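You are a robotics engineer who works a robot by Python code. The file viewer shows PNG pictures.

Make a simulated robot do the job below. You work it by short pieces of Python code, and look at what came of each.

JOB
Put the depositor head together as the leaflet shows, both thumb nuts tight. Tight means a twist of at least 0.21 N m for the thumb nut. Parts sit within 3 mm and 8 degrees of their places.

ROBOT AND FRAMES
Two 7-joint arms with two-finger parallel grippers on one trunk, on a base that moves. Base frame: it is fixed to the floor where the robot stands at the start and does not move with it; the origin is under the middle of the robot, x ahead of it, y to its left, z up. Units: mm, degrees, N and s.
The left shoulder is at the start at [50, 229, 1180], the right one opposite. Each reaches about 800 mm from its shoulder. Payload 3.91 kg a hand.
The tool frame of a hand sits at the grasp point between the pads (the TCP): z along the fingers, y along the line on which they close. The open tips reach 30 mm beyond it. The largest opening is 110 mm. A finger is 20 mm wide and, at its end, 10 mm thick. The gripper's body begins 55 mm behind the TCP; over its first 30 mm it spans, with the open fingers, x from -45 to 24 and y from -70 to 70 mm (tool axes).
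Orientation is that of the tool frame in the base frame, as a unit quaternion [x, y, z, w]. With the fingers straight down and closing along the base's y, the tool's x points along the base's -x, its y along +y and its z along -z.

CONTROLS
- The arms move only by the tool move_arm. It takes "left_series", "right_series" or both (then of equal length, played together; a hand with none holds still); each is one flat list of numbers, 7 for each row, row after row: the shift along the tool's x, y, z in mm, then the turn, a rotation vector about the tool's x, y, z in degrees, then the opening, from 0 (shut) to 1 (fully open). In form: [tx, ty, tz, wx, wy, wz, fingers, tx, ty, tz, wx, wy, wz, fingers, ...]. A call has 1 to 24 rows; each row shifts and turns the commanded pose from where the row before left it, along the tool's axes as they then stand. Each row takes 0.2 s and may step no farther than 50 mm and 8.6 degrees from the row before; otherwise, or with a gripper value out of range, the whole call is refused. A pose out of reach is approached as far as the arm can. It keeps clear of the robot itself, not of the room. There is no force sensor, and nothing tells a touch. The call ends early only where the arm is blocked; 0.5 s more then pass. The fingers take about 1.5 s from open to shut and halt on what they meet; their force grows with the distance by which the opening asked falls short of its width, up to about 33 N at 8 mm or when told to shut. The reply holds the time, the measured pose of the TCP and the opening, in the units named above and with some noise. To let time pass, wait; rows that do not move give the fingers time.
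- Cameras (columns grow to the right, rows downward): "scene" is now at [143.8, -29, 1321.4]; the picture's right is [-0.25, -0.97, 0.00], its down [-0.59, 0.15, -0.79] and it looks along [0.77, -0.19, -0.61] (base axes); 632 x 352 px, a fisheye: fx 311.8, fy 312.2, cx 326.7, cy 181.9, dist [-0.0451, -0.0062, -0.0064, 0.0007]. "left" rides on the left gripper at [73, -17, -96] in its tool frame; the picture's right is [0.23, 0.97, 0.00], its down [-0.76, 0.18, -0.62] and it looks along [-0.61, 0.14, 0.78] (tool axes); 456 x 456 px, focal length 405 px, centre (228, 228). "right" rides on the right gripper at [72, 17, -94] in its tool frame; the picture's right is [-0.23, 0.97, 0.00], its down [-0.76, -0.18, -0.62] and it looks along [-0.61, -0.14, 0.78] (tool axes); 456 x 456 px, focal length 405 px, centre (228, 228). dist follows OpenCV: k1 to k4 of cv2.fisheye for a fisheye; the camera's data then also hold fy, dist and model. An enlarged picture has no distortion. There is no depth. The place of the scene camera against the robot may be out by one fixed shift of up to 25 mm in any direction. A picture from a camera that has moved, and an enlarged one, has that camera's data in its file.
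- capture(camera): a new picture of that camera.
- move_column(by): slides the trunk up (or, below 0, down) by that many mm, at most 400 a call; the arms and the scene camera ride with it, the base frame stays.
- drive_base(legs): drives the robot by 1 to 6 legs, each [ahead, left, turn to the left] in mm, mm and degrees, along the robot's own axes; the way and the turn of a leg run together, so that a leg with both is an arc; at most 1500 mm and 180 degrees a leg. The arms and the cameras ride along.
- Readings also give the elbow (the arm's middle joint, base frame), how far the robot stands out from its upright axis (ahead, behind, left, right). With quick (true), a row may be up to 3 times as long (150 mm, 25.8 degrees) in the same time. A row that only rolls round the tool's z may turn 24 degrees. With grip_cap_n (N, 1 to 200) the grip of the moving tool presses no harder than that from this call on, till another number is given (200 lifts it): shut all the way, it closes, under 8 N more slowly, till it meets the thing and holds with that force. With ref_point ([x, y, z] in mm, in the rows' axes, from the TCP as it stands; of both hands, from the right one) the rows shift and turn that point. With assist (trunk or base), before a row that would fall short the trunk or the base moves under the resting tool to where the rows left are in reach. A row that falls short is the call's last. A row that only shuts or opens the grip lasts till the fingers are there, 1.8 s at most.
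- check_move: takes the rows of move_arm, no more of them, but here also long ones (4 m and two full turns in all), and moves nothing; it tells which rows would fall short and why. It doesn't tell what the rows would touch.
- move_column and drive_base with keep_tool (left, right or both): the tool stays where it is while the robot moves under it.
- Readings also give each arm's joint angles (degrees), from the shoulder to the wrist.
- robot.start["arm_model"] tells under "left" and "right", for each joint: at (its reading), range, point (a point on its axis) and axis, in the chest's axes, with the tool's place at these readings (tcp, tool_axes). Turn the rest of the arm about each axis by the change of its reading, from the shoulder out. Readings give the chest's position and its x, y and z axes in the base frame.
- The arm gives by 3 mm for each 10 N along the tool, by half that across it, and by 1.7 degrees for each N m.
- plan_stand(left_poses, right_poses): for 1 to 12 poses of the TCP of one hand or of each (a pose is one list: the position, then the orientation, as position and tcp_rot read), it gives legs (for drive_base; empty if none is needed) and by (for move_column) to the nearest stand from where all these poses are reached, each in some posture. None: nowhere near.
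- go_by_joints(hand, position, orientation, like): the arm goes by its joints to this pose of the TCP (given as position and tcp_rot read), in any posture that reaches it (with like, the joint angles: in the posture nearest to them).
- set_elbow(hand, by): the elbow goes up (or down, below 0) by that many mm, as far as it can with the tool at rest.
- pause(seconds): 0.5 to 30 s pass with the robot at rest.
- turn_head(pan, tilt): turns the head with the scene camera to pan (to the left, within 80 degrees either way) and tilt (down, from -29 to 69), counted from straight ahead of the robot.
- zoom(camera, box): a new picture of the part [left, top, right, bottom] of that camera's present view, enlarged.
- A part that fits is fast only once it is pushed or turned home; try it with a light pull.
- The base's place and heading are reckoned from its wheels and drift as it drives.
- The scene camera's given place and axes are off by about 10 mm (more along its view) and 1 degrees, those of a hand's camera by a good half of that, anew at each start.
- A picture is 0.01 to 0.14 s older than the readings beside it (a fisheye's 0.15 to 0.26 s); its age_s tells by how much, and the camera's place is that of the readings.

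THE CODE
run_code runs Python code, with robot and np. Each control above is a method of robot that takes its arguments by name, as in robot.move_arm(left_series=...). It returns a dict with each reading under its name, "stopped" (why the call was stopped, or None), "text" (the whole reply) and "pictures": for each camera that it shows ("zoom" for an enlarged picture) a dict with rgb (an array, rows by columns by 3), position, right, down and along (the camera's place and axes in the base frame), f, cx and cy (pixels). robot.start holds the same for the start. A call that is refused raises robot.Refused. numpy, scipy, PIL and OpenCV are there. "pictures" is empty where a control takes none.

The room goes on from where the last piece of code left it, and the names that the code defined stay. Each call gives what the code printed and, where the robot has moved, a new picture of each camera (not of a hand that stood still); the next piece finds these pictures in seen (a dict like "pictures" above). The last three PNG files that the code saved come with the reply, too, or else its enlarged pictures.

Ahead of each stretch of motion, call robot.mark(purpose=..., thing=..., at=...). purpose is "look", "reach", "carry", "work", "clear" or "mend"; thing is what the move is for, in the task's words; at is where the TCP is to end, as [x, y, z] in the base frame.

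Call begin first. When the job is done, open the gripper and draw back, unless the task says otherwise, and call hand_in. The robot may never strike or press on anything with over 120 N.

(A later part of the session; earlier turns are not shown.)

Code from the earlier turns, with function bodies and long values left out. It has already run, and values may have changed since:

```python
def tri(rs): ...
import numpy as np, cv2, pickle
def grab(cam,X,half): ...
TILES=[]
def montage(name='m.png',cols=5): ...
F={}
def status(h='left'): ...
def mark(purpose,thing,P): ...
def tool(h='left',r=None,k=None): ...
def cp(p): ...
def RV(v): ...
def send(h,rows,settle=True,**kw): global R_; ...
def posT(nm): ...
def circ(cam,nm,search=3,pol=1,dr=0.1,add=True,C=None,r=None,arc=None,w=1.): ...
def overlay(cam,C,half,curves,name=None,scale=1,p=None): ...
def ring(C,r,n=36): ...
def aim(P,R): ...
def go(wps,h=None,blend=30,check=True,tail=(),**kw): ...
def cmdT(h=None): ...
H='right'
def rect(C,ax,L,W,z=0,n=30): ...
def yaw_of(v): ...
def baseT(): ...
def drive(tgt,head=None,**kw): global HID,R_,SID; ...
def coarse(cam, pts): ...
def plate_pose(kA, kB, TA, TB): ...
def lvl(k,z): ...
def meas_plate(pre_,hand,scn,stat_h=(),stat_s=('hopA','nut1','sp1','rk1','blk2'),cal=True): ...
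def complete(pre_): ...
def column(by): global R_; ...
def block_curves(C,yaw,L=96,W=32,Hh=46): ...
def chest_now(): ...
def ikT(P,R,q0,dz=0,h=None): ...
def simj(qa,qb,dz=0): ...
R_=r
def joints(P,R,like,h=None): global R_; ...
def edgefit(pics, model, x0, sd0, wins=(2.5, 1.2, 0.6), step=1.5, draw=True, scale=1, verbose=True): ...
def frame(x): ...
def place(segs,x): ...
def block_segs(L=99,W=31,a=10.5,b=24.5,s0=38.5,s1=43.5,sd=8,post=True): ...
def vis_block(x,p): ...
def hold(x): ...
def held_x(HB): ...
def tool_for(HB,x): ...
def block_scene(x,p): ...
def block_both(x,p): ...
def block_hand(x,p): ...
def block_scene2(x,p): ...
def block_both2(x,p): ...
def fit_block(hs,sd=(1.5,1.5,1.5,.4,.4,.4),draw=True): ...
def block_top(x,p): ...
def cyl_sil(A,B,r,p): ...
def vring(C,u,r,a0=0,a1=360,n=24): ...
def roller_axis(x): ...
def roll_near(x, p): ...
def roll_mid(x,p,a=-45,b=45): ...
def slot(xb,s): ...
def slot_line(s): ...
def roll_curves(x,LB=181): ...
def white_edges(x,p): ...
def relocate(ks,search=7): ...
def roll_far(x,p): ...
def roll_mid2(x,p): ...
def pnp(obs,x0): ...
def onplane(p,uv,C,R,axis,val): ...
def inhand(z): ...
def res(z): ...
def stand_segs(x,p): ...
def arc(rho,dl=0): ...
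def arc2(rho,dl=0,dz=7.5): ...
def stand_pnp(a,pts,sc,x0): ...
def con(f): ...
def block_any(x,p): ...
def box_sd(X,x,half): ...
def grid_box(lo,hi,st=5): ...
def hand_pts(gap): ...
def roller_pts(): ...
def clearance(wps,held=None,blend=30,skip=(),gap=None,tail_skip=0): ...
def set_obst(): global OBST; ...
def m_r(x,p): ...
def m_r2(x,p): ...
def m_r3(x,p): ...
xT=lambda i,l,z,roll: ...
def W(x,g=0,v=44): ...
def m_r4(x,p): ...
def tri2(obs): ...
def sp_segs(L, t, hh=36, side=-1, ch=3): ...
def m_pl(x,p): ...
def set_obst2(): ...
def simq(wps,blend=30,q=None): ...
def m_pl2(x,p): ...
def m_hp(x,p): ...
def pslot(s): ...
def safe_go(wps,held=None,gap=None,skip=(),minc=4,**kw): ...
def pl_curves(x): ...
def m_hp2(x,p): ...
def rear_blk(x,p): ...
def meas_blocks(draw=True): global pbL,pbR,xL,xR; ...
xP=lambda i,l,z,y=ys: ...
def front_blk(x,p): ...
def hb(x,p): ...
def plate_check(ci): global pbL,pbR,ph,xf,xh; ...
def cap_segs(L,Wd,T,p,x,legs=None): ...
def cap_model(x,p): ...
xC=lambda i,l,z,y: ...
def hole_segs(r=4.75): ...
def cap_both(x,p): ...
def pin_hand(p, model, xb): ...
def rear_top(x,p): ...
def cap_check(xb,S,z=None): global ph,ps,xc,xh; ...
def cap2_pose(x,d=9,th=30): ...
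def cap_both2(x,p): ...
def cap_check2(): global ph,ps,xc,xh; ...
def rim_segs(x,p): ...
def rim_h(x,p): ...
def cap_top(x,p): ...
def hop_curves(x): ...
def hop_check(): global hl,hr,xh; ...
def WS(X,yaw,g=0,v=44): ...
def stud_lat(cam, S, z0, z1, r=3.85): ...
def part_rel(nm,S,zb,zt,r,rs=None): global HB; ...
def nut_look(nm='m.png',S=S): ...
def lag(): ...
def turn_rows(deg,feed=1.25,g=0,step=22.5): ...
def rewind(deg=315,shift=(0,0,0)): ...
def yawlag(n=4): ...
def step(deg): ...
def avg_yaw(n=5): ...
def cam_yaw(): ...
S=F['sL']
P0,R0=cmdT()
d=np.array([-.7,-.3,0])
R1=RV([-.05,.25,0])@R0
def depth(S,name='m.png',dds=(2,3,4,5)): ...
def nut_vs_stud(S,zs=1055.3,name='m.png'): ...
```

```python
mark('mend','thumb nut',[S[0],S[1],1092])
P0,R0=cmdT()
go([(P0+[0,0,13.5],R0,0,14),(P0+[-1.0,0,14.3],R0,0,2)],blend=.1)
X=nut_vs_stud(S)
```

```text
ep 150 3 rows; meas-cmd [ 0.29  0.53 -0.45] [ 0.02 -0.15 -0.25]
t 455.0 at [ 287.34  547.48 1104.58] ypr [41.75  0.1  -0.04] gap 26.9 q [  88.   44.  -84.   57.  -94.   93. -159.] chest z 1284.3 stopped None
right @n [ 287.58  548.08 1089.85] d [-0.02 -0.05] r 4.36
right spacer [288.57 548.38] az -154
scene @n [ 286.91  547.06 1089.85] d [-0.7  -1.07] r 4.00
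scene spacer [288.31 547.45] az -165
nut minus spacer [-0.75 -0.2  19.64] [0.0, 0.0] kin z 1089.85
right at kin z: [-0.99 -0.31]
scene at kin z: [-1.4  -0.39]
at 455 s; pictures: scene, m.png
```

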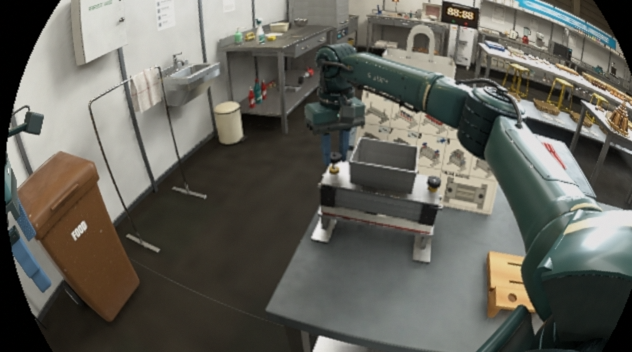

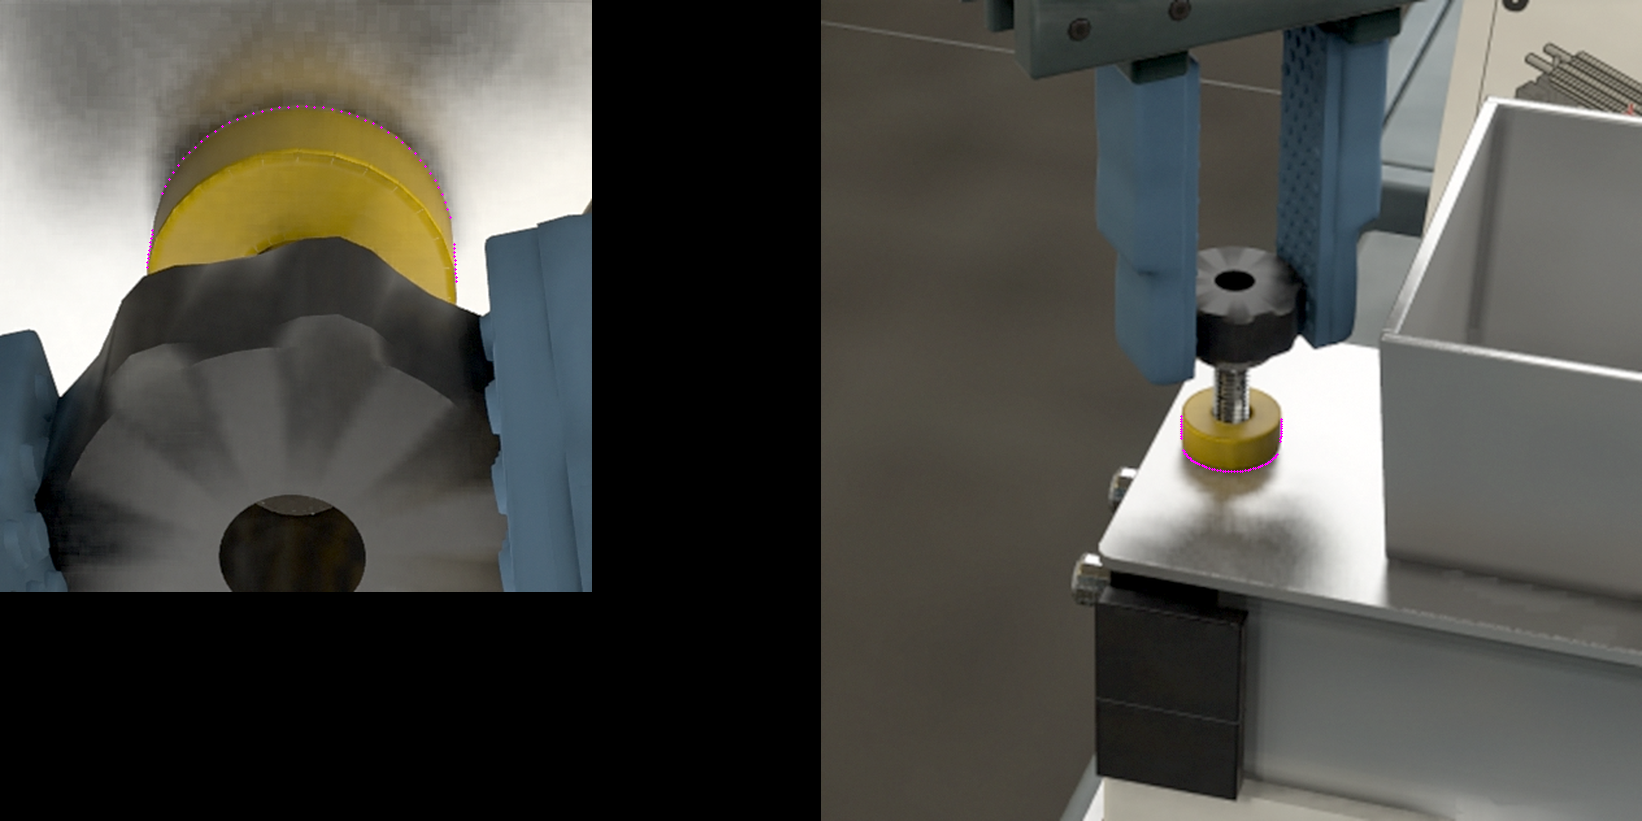

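```python
P0,R0=cmdT()
go([(P0+[0,0,-6],R0,0,3)])
X=nut_vs_stud(S)
```

```text
ep 151 3 rows; meas-cmd [0.27 0.27 0.43] [ 0.   -0.1  -0.27]
t 456.4 at [ 287.32  547.23 1099.47] ypr [41.73  0.14 -0.07] gap 26.9 q [  88.   44.  -84.   57.  -94.   93. -159.] chest z 1284.3 stopped None
right @n [ 287.55  547.82 1084.73] d [-0.02 -0.05] r 4.36
right spacer [288.51 547.77] az -154
scene @n [ 286.7   547.36 1084.73] d [-0.87 -0.51] r 4.00
scene spacer [288.93 547.48] az -165
nut minus spacer [-0.21  0.43 13.63] [0.0, 0.0] kin z 1084.73
right at kin z: [-0.96  0.05]
scene at kin z: [-2.23 -0.11]
at 456 s; pictures: scene, right, m.png
```

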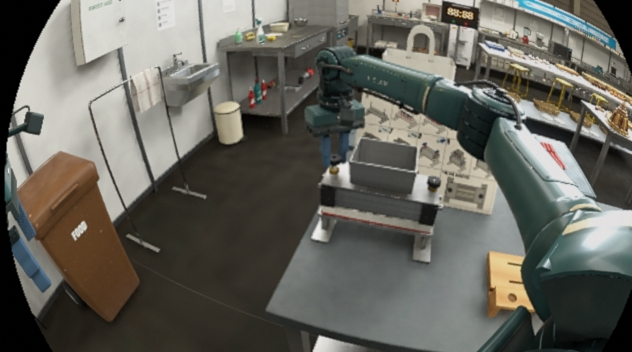

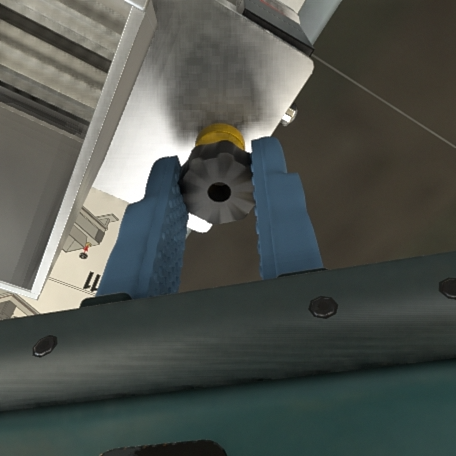

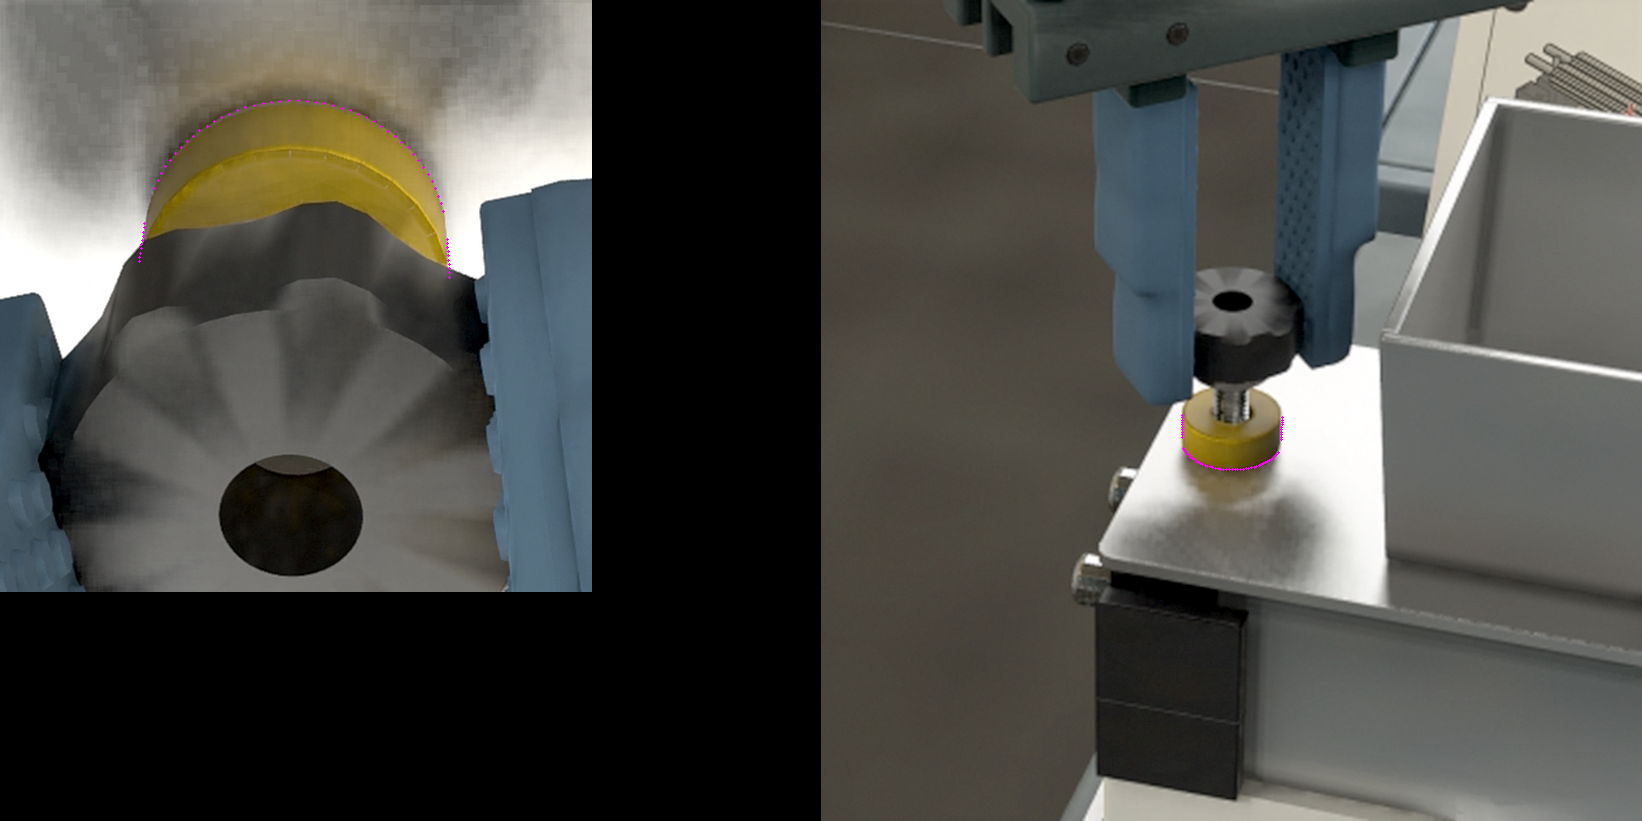

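```python
import inspect
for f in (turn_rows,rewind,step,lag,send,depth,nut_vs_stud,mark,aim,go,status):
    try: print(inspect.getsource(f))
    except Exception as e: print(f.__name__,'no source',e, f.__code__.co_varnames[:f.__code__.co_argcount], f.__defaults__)
status(H); print(tool(), cmdT()); print(F['@n'],F['sL'])
```

```text
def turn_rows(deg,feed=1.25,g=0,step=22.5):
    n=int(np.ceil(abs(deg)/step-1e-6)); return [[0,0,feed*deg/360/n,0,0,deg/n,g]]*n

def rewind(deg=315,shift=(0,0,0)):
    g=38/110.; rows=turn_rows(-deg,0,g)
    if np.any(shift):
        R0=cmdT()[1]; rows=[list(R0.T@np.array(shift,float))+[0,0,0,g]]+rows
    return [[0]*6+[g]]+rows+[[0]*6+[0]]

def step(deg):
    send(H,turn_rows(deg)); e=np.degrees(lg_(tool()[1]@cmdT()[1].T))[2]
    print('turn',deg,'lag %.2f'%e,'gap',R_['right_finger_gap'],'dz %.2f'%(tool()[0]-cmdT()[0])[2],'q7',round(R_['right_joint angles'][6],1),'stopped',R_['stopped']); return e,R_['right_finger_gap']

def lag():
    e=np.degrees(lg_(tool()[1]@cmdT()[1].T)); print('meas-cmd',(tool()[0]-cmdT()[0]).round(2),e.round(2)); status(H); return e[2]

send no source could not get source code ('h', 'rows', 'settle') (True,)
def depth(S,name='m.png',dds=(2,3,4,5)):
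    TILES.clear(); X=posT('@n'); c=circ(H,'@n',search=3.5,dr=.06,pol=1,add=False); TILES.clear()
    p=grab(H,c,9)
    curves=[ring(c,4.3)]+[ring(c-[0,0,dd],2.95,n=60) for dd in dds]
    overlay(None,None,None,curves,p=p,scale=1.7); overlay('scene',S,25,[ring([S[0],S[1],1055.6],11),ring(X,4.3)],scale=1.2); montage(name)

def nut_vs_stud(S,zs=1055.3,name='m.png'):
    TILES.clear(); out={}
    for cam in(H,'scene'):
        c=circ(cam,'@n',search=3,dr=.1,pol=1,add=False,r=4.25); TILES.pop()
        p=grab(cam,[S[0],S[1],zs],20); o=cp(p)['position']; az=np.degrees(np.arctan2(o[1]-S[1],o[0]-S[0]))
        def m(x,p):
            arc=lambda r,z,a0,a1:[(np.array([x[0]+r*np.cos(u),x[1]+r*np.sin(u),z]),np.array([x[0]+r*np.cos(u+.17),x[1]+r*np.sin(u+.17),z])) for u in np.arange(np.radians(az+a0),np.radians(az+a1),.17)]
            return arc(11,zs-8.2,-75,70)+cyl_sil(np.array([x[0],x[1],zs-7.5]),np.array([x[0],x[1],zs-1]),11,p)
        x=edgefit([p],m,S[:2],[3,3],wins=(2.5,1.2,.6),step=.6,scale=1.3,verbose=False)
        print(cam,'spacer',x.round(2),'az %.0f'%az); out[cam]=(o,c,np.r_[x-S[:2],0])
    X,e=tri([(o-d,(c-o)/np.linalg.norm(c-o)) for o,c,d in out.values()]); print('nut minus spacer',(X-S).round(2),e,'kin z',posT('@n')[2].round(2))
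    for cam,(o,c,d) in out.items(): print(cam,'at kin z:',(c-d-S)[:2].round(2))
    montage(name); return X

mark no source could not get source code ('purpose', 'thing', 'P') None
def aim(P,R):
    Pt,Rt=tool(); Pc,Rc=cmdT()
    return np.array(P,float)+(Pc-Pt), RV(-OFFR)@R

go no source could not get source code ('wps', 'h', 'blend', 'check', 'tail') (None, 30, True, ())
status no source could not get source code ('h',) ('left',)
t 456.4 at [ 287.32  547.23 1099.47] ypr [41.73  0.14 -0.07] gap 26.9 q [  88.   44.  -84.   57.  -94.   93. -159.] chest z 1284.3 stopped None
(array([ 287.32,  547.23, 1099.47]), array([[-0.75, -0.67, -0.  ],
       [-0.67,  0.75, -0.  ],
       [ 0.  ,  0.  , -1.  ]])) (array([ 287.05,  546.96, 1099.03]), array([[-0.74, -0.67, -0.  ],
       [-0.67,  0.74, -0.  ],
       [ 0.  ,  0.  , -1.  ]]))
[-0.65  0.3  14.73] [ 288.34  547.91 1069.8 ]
at 456 s; pictures: none, as the robot has not moved
```

```python
S=F['sL']
mark('work','thumb nut',[S[0],S[1],1086])
send(H,[[0,0,2.8,0,0,0,0],[0,0,2.8,0,0,0,0],[0,0,1.4,0,0,0,0]])
lag()
F['@n'][2]=16.0
depth(S,dds=(6,7,8,9))
```

```text
meas-cmd [-0.07 -0.04  0.54] [ 0.06 -0.04 -0.2 ]
t 457.7 at [ 286.95  546.91 1092.58] ypr [41.8   0.15 -0.15] gap 26.9 q [  87.   44.  -84.   57.  -94.   92. -159.] chest z 1284.3 stopped None
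right @n [ 287.91  547.9  1076.58] d [0.73 0.33] r 4.39
at 458 s; pictures: scene, right, m.png
```

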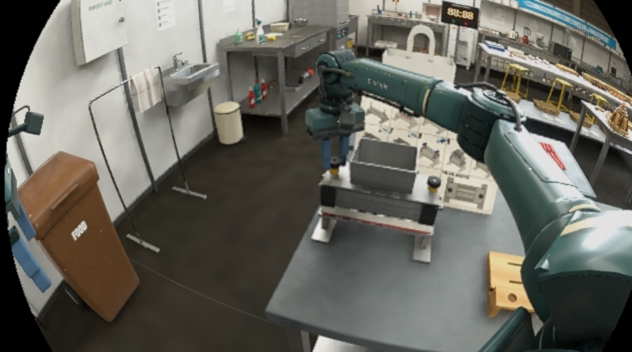

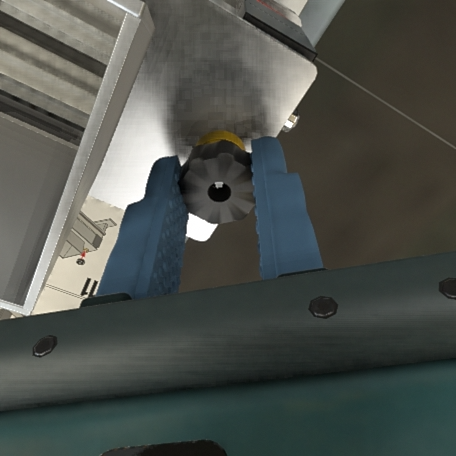

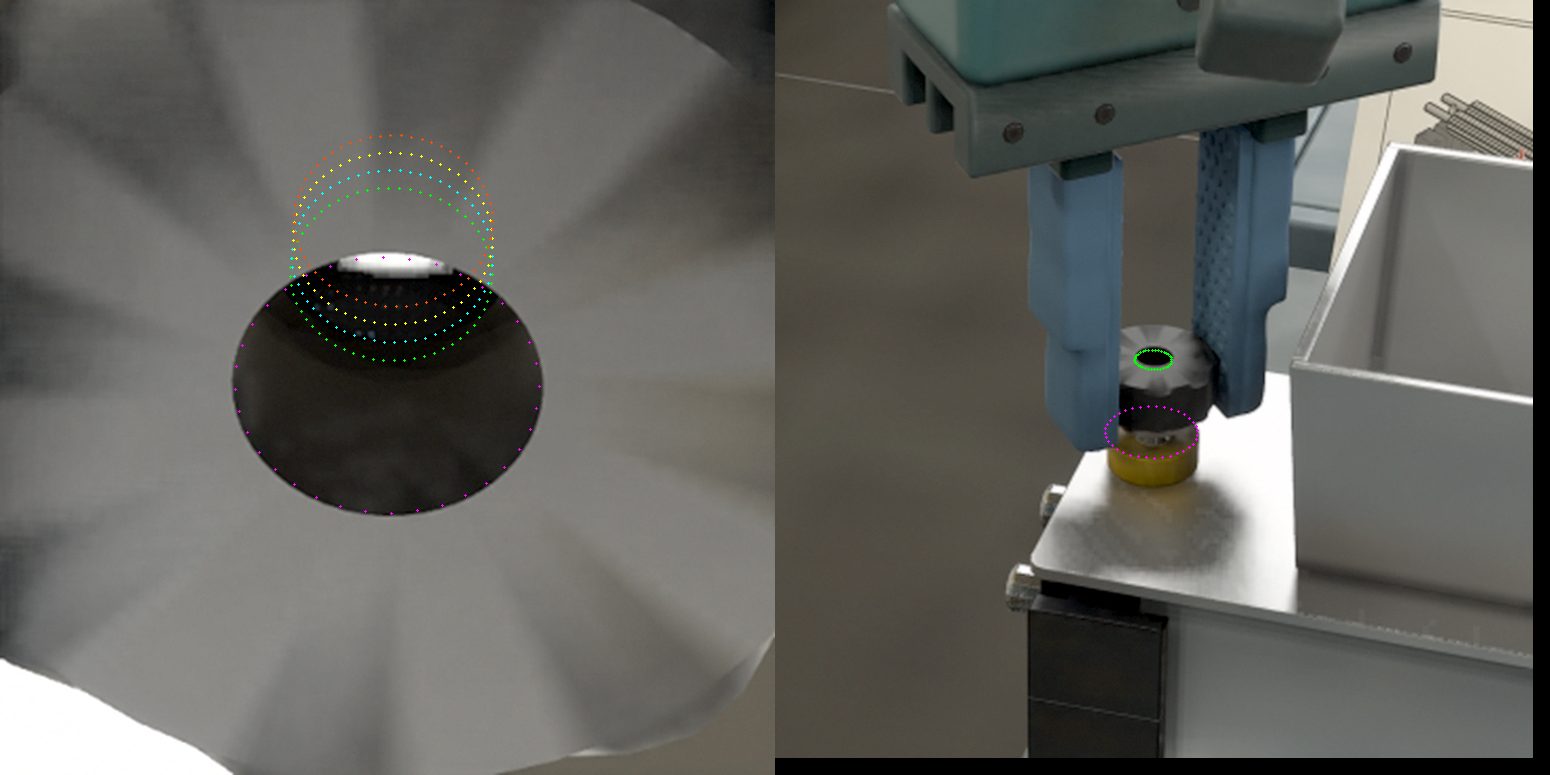

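```python
send(H,[[0,0,2.2,0,0,0,0],[0,0,1.8,0,0,0,0]])
lag()
F['@n'][2]=14.0
depth(S,dds=(6,7,8,9))
```

```text
meas-cmd [-0.07 -0.06  4.57] [ 0.12 -0.1  -0.15]
t 458.9 at [ 286.94  546.89 1092.6 ] ypr [41.85  0.06 -0.15] gap 26.9 q [  87.   44.  -84.   57.  -94.   92. -159.] chest z 1285.4 stopped None
right @n [ 286.76  547.34 1078.6 ] d [-0.43 -0.22] r 4.32
at 459 s; pictures: scene, m.png
```

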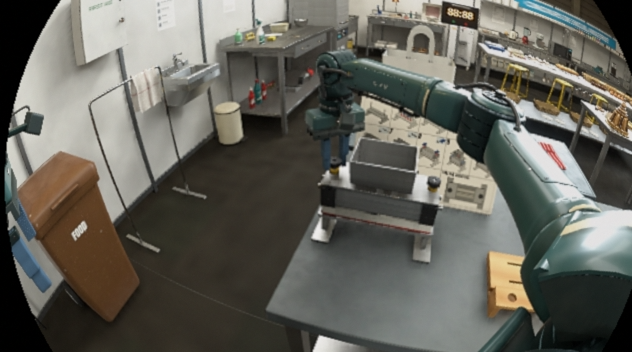

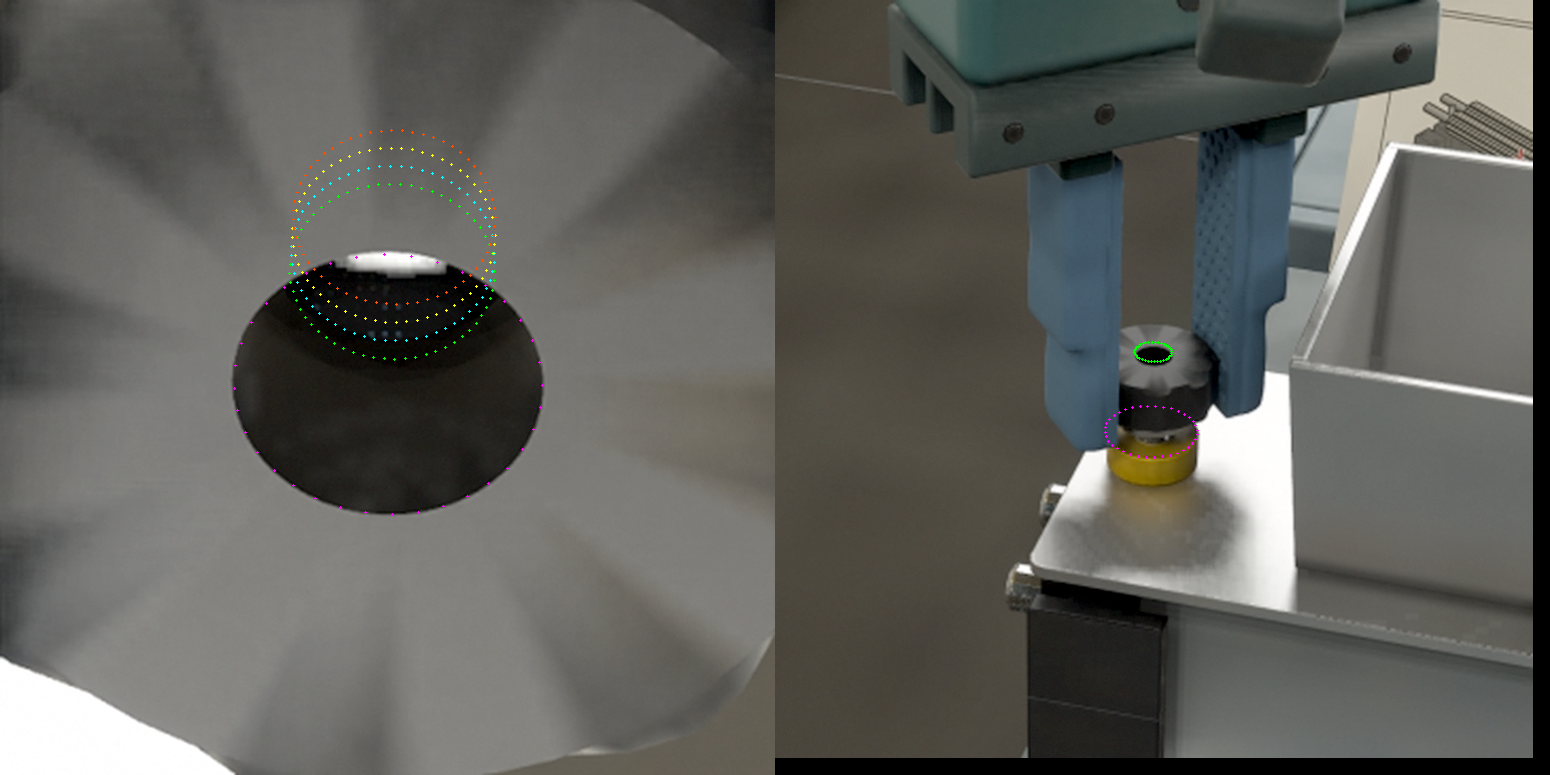

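```python
TILES.clear()
SR=np.array([290.45,332.1,1069.8])
for s in (S,SR):
    c=[ring([s[0],s[1],1055.3],11,n=24),ring([s[0],s[1],1047.3],11,n=24),ring([s[0],s[1],1071.7],4.3,n=12),ring([s[0],s[1],1077],4.3,n=12)]
    overlay('scene',[s[0],s[1],1063],22,c,scale=1.45)
montage('m.png')
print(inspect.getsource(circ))
print({k:v for k,v in F.items() if 'n' in k[:2] or k[0]=='s'})
```

```text
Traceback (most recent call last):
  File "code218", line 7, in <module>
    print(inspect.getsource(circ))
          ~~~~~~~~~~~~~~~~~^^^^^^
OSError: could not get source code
at 459 s; pictures: m.png
```

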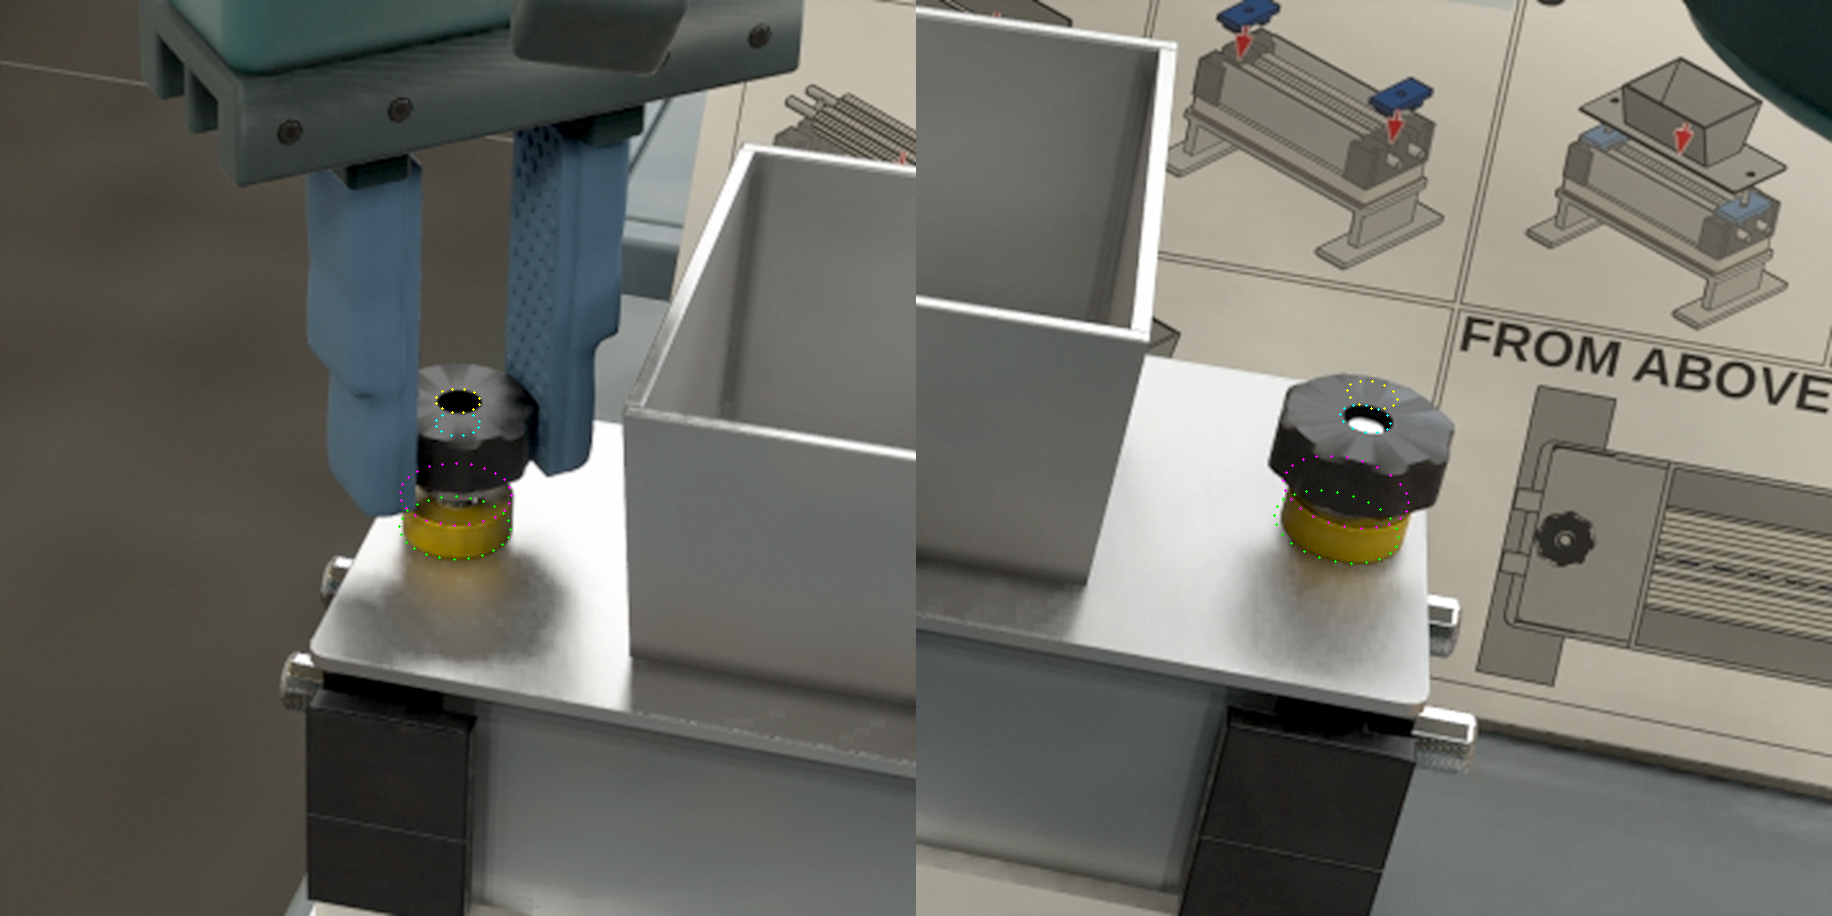

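```python
rows=turn_rows(315)
rows=[list(r) for r in rows]
rows[0][2]-=1.5
send(H,rows); lag()
F['@n'][2]=tool()[0][2]-1076
depth(S,dds=(5,6,7,8))
```

```text
meas-cmd [ 0.38 -0.78  2.89] [ 0.01 -0.2  -0.26]
t 462.7 at [ 287.38  546.16 1091.33] ypr [86.74  0.04 -0.05] gap 26.9 q [ 85.  44. -81.  57. -96.  93. 156.] chest z 1285.4 stopped None
right @n [ 287.29  547.21 1076.  ] d [0.18 0.39] r 4.36
at 463 s; pictures: scene, right, m.png
```

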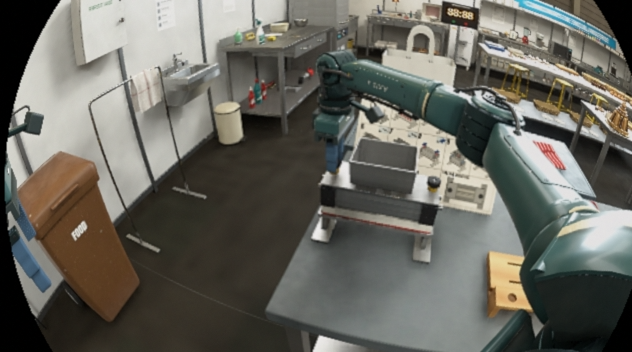

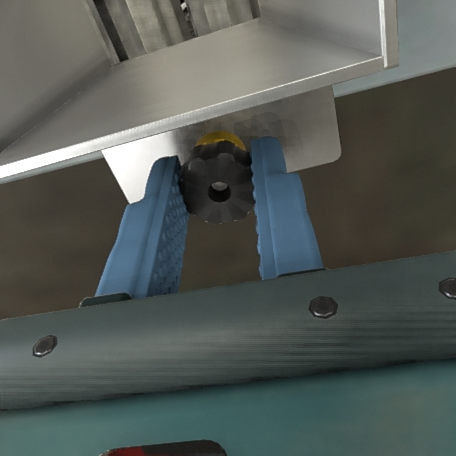

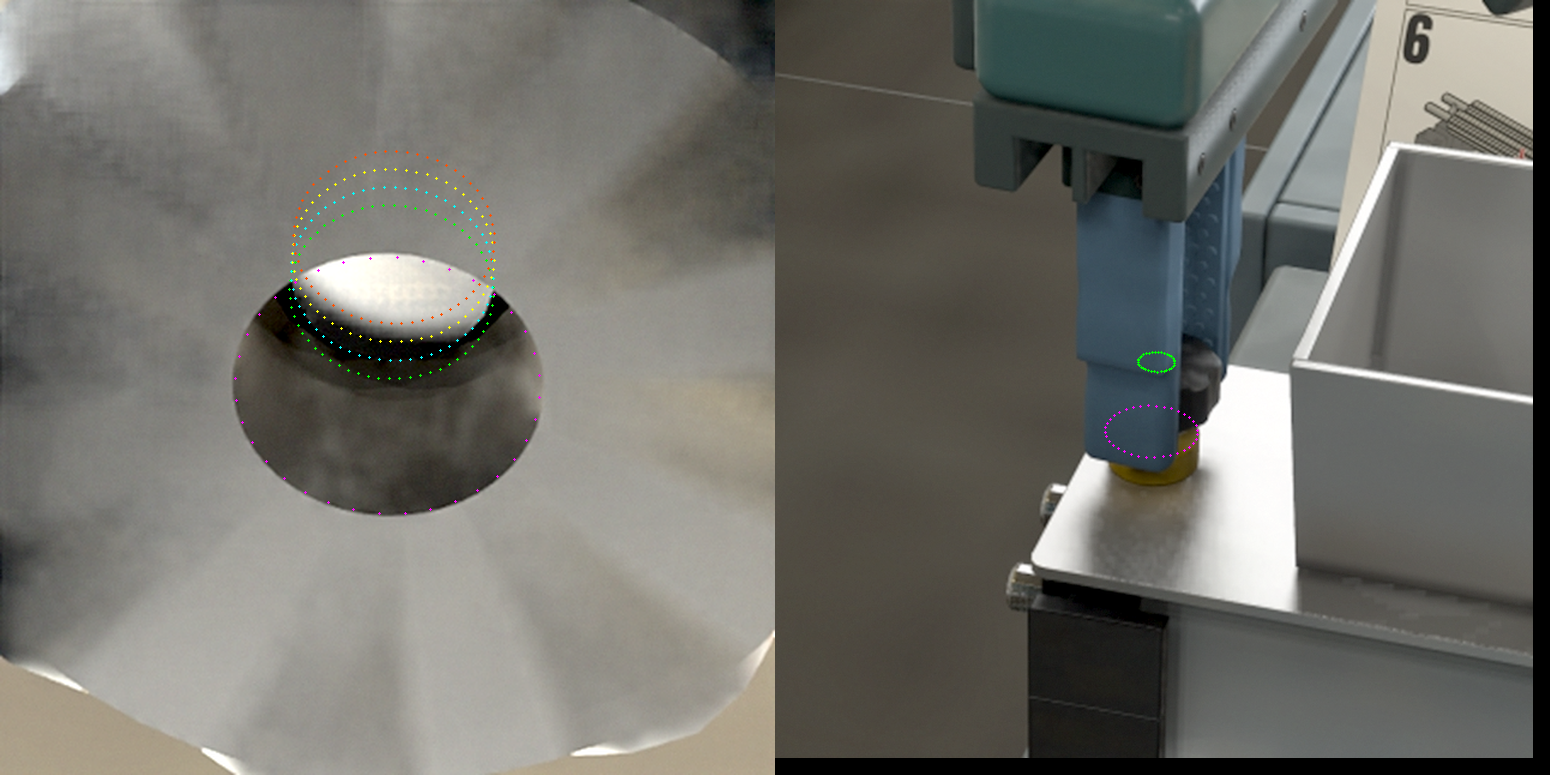

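```python
send(H,rewind(315),settle=False); print('gap',R_['right_finger_gap'])
send(H,turn_rows(315),settle=False); lag()
if R_['right_finger_gap']<27.3 and R_['stopped'] is None:
    send(H,rewind(315),settle=False); print('gap',R_['right_finger_gap'])
    send(H,turn_rows(315)); lag()
F['@n'][2]=tool()[0][2]-1073.7
depth(S,dds=(2,3,4,5))
```

```text
gap 27.0
meas-cmd [ 1.11  0.76 -0.63] [-0.05 -0.28 -0.03]
t 470.2 at [ 288.11  547.71 1086.71] ypr [86.97  0.1   0.03] gap 26.9 q [ 85.  44. -82.  57. -95.  92. 156.] chest z 1286.1 stopped None
gap 27.0
meas-cmd [ 0.32  0.25 -0.02] [-0.01 -0.1   0.14]
t 478.0 at [ 287.31  547.2  1086.23] ypr [87.14  0.07 -0.15] gap 26.8 q [ 86.  44. -82.  57. -95.  92. 156.] chest z 1284.3 stopped None
right @n [ 287.24  547.96 1073.7 ] d [0.22 0.11] r 4.36
at 478 s; pictures: scene, right, m.png
```

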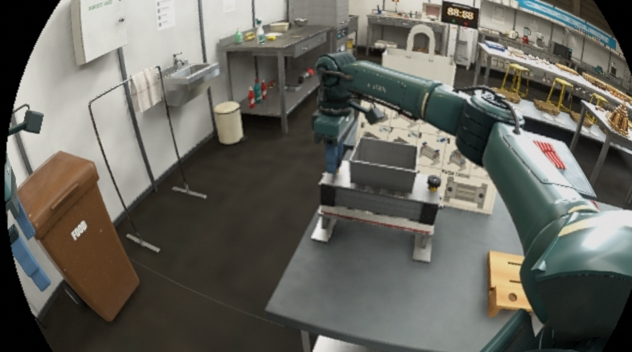

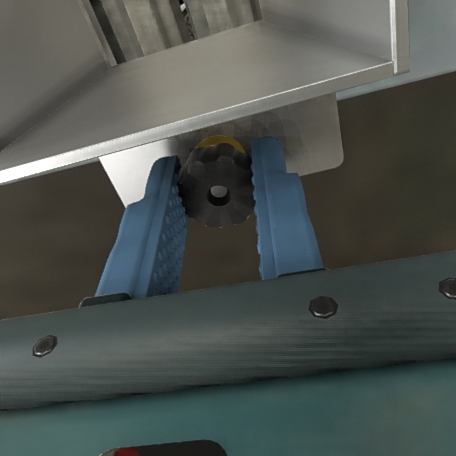

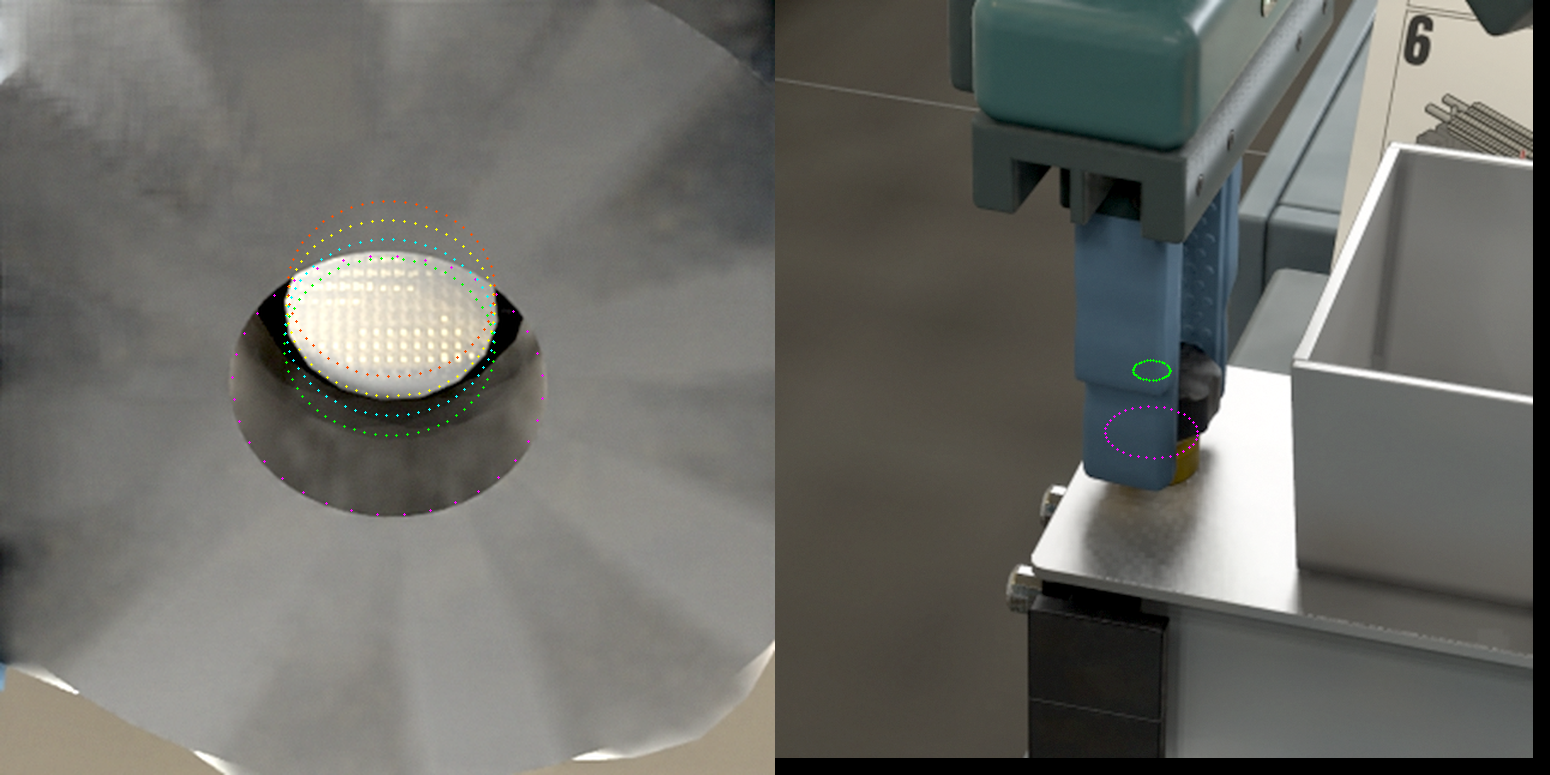

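```python
send(H,rewind(315),settle=False); print('gap',R_['right_finger_gap'])
send(H,turn_rows(315),settle=False); e=lag()
if R_['right_finger_gap']<27.3 and R_['stopped'] is None and e<0.6:
    send(H,rewind(315),settle=False); print('gap',R_['right_finger_gap'])
    step(180); lag()
F['@n'][2]=tool()[0][2]-1072.0
depth(S,dds=(1,2,3,4))
```

```text
gap 26.8
meas-cmd [ 0.38  0.21 -0.82] [ 0.09 -0.23 -0.09]
t 485.6 at [ 287.37  547.16 1084.34] ypr [86.91 -0.04 -0.02] gap 26.8 q [ 85.  44. -82.  57. -95.  92. 156.] chest z 1284.9 stopped None
gap 26.8
turn 180 lag 0.03 gap 26.8 dz -1.24 q7 20.8 stopped None
meas-cmd [ 1.38  0.79 -1.24] [ 0.16 -0.5   0.03]
t 492.5 at [ 288.37  547.73 1083.29] ypr [-137.97    0.26   -0.08] gap 26.8 q [ 85.  44. -82.  57. -95.  91.  21.] chest z 1284.9 stopped None
right @n [ 287.89  546.96 1072.  ] d [-0.24 -0.14] r 4.38
at 493 s; pictures: scene, right, m.png
```

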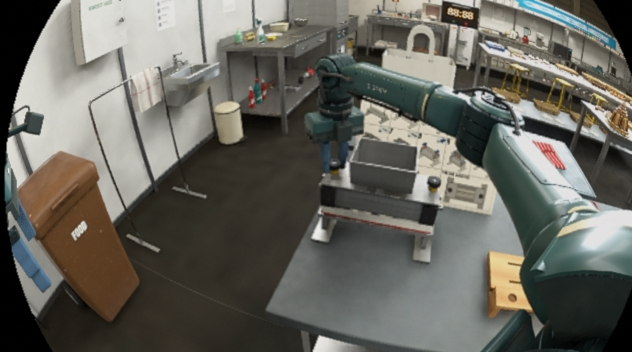

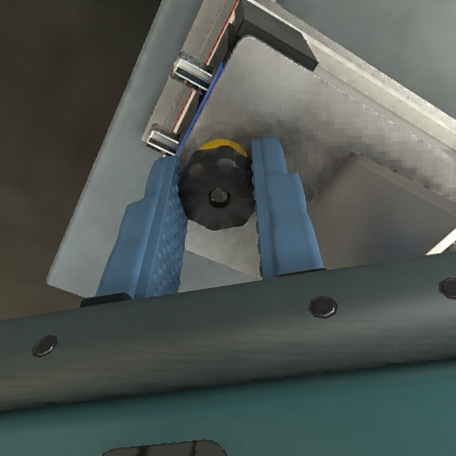

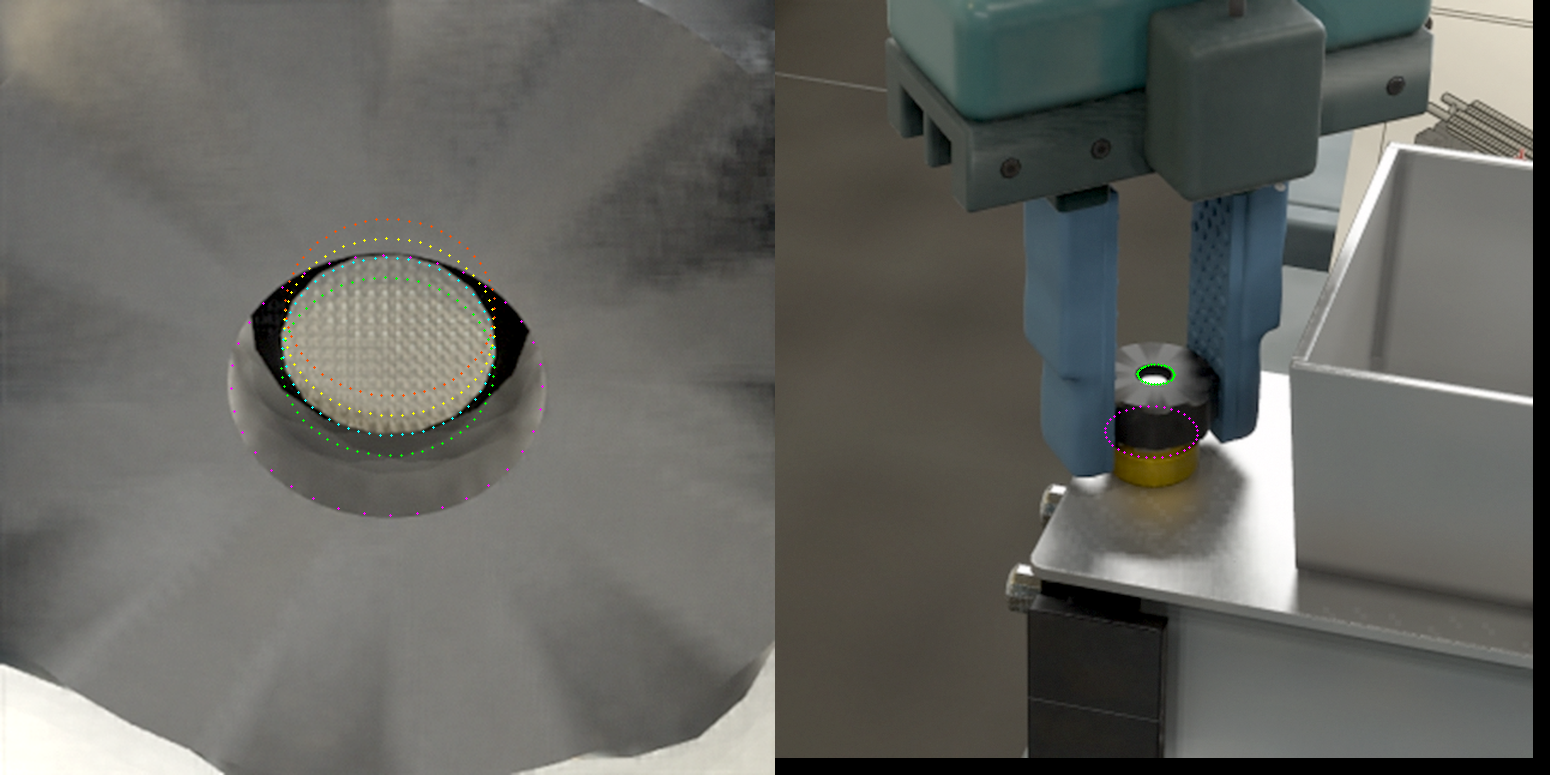

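```python
for i in range(6):
    e,g=step(22)
    if e>0.6 or g>27.3 or R_['stopped'] or R_['right_joint angles'][6]>148: break
lag()
```

```text
turn 22 lag 0.21 gap 26.7 dz -0.68 q7 42.5 stopped None
turn 22 lag 0.60 gap 26.8 dz -0.64 q7 64.1 stopped None
turn 22 lag 0.70 gap 28.3 dz -0.26 q7 86.3 stopped None
meas-cmd [ 0.32 -0.05 -0.26] [ 0.33 -0.17  0.7 ]
t 496.3 at [ 287.3   546.9  1084.04] ypr [156.7   -0.18   0.22] gap 28.3 q [ 85.  44. -83.  57. -95.  91.  86.] chest z 1284.9 stopped None
at 496 s; pictures: scene, right
```

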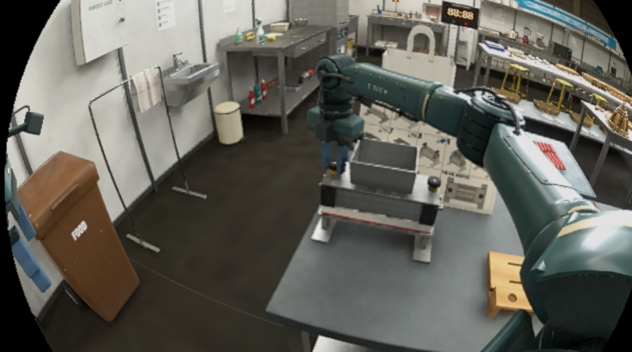

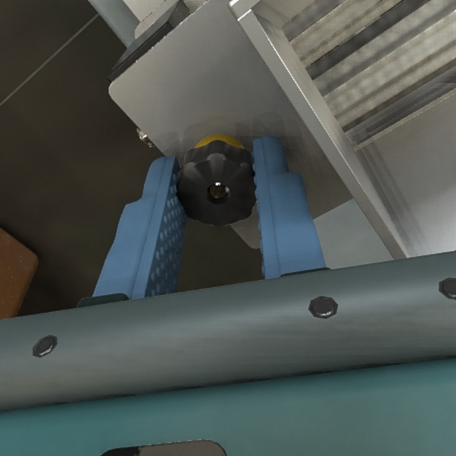

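```python
q0=R_['right_joint angles'][6]; e0=lag()
mark('clear','thumb nut',[S[0],S[1],1086])
send(H,[[0]*6+[40/110.]]); e1=lag(); q1=R_['right_joint angles'][6]
print('spring-back',e0-e1,q1-q0,'-> N m',(e0-e1)/1.7)
F['@n'][2]=tool()[0][2]-1071.7
depth(S,dds=(1,2,3,4))
```

```text
meas-cmd [ 0.32 -0.05 -0.26] [ 0.33 -0.17  0.7 ]
t 496.3 at [ 287.3   546.9  1084.04] ypr [156.7   -0.18   0.22] gap 28.3 q [ 85.  44. -83.  57. -95.  91.  86.] chest z 1284.9 stopped None
meas-cmd [ 0.7   0.15 -1.06] [0.12 0.31 0.13]
t 498.1 at [ 287.68  547.1  1083.25] ypr [156.13  -0.54  -0.16] gap 39.9 q [ 85.  44. -83.  57. -95.  91.  86.] chest z 1284.9 stopped None
spring-back 0.5671321131262828 0.0 -> N m 0.33360712536840165
right @n [ 287.72  547.7  1071.71] d [0.87 0.6 ] r 3.79
at 498 s; pictures: scene, right, m.png
```

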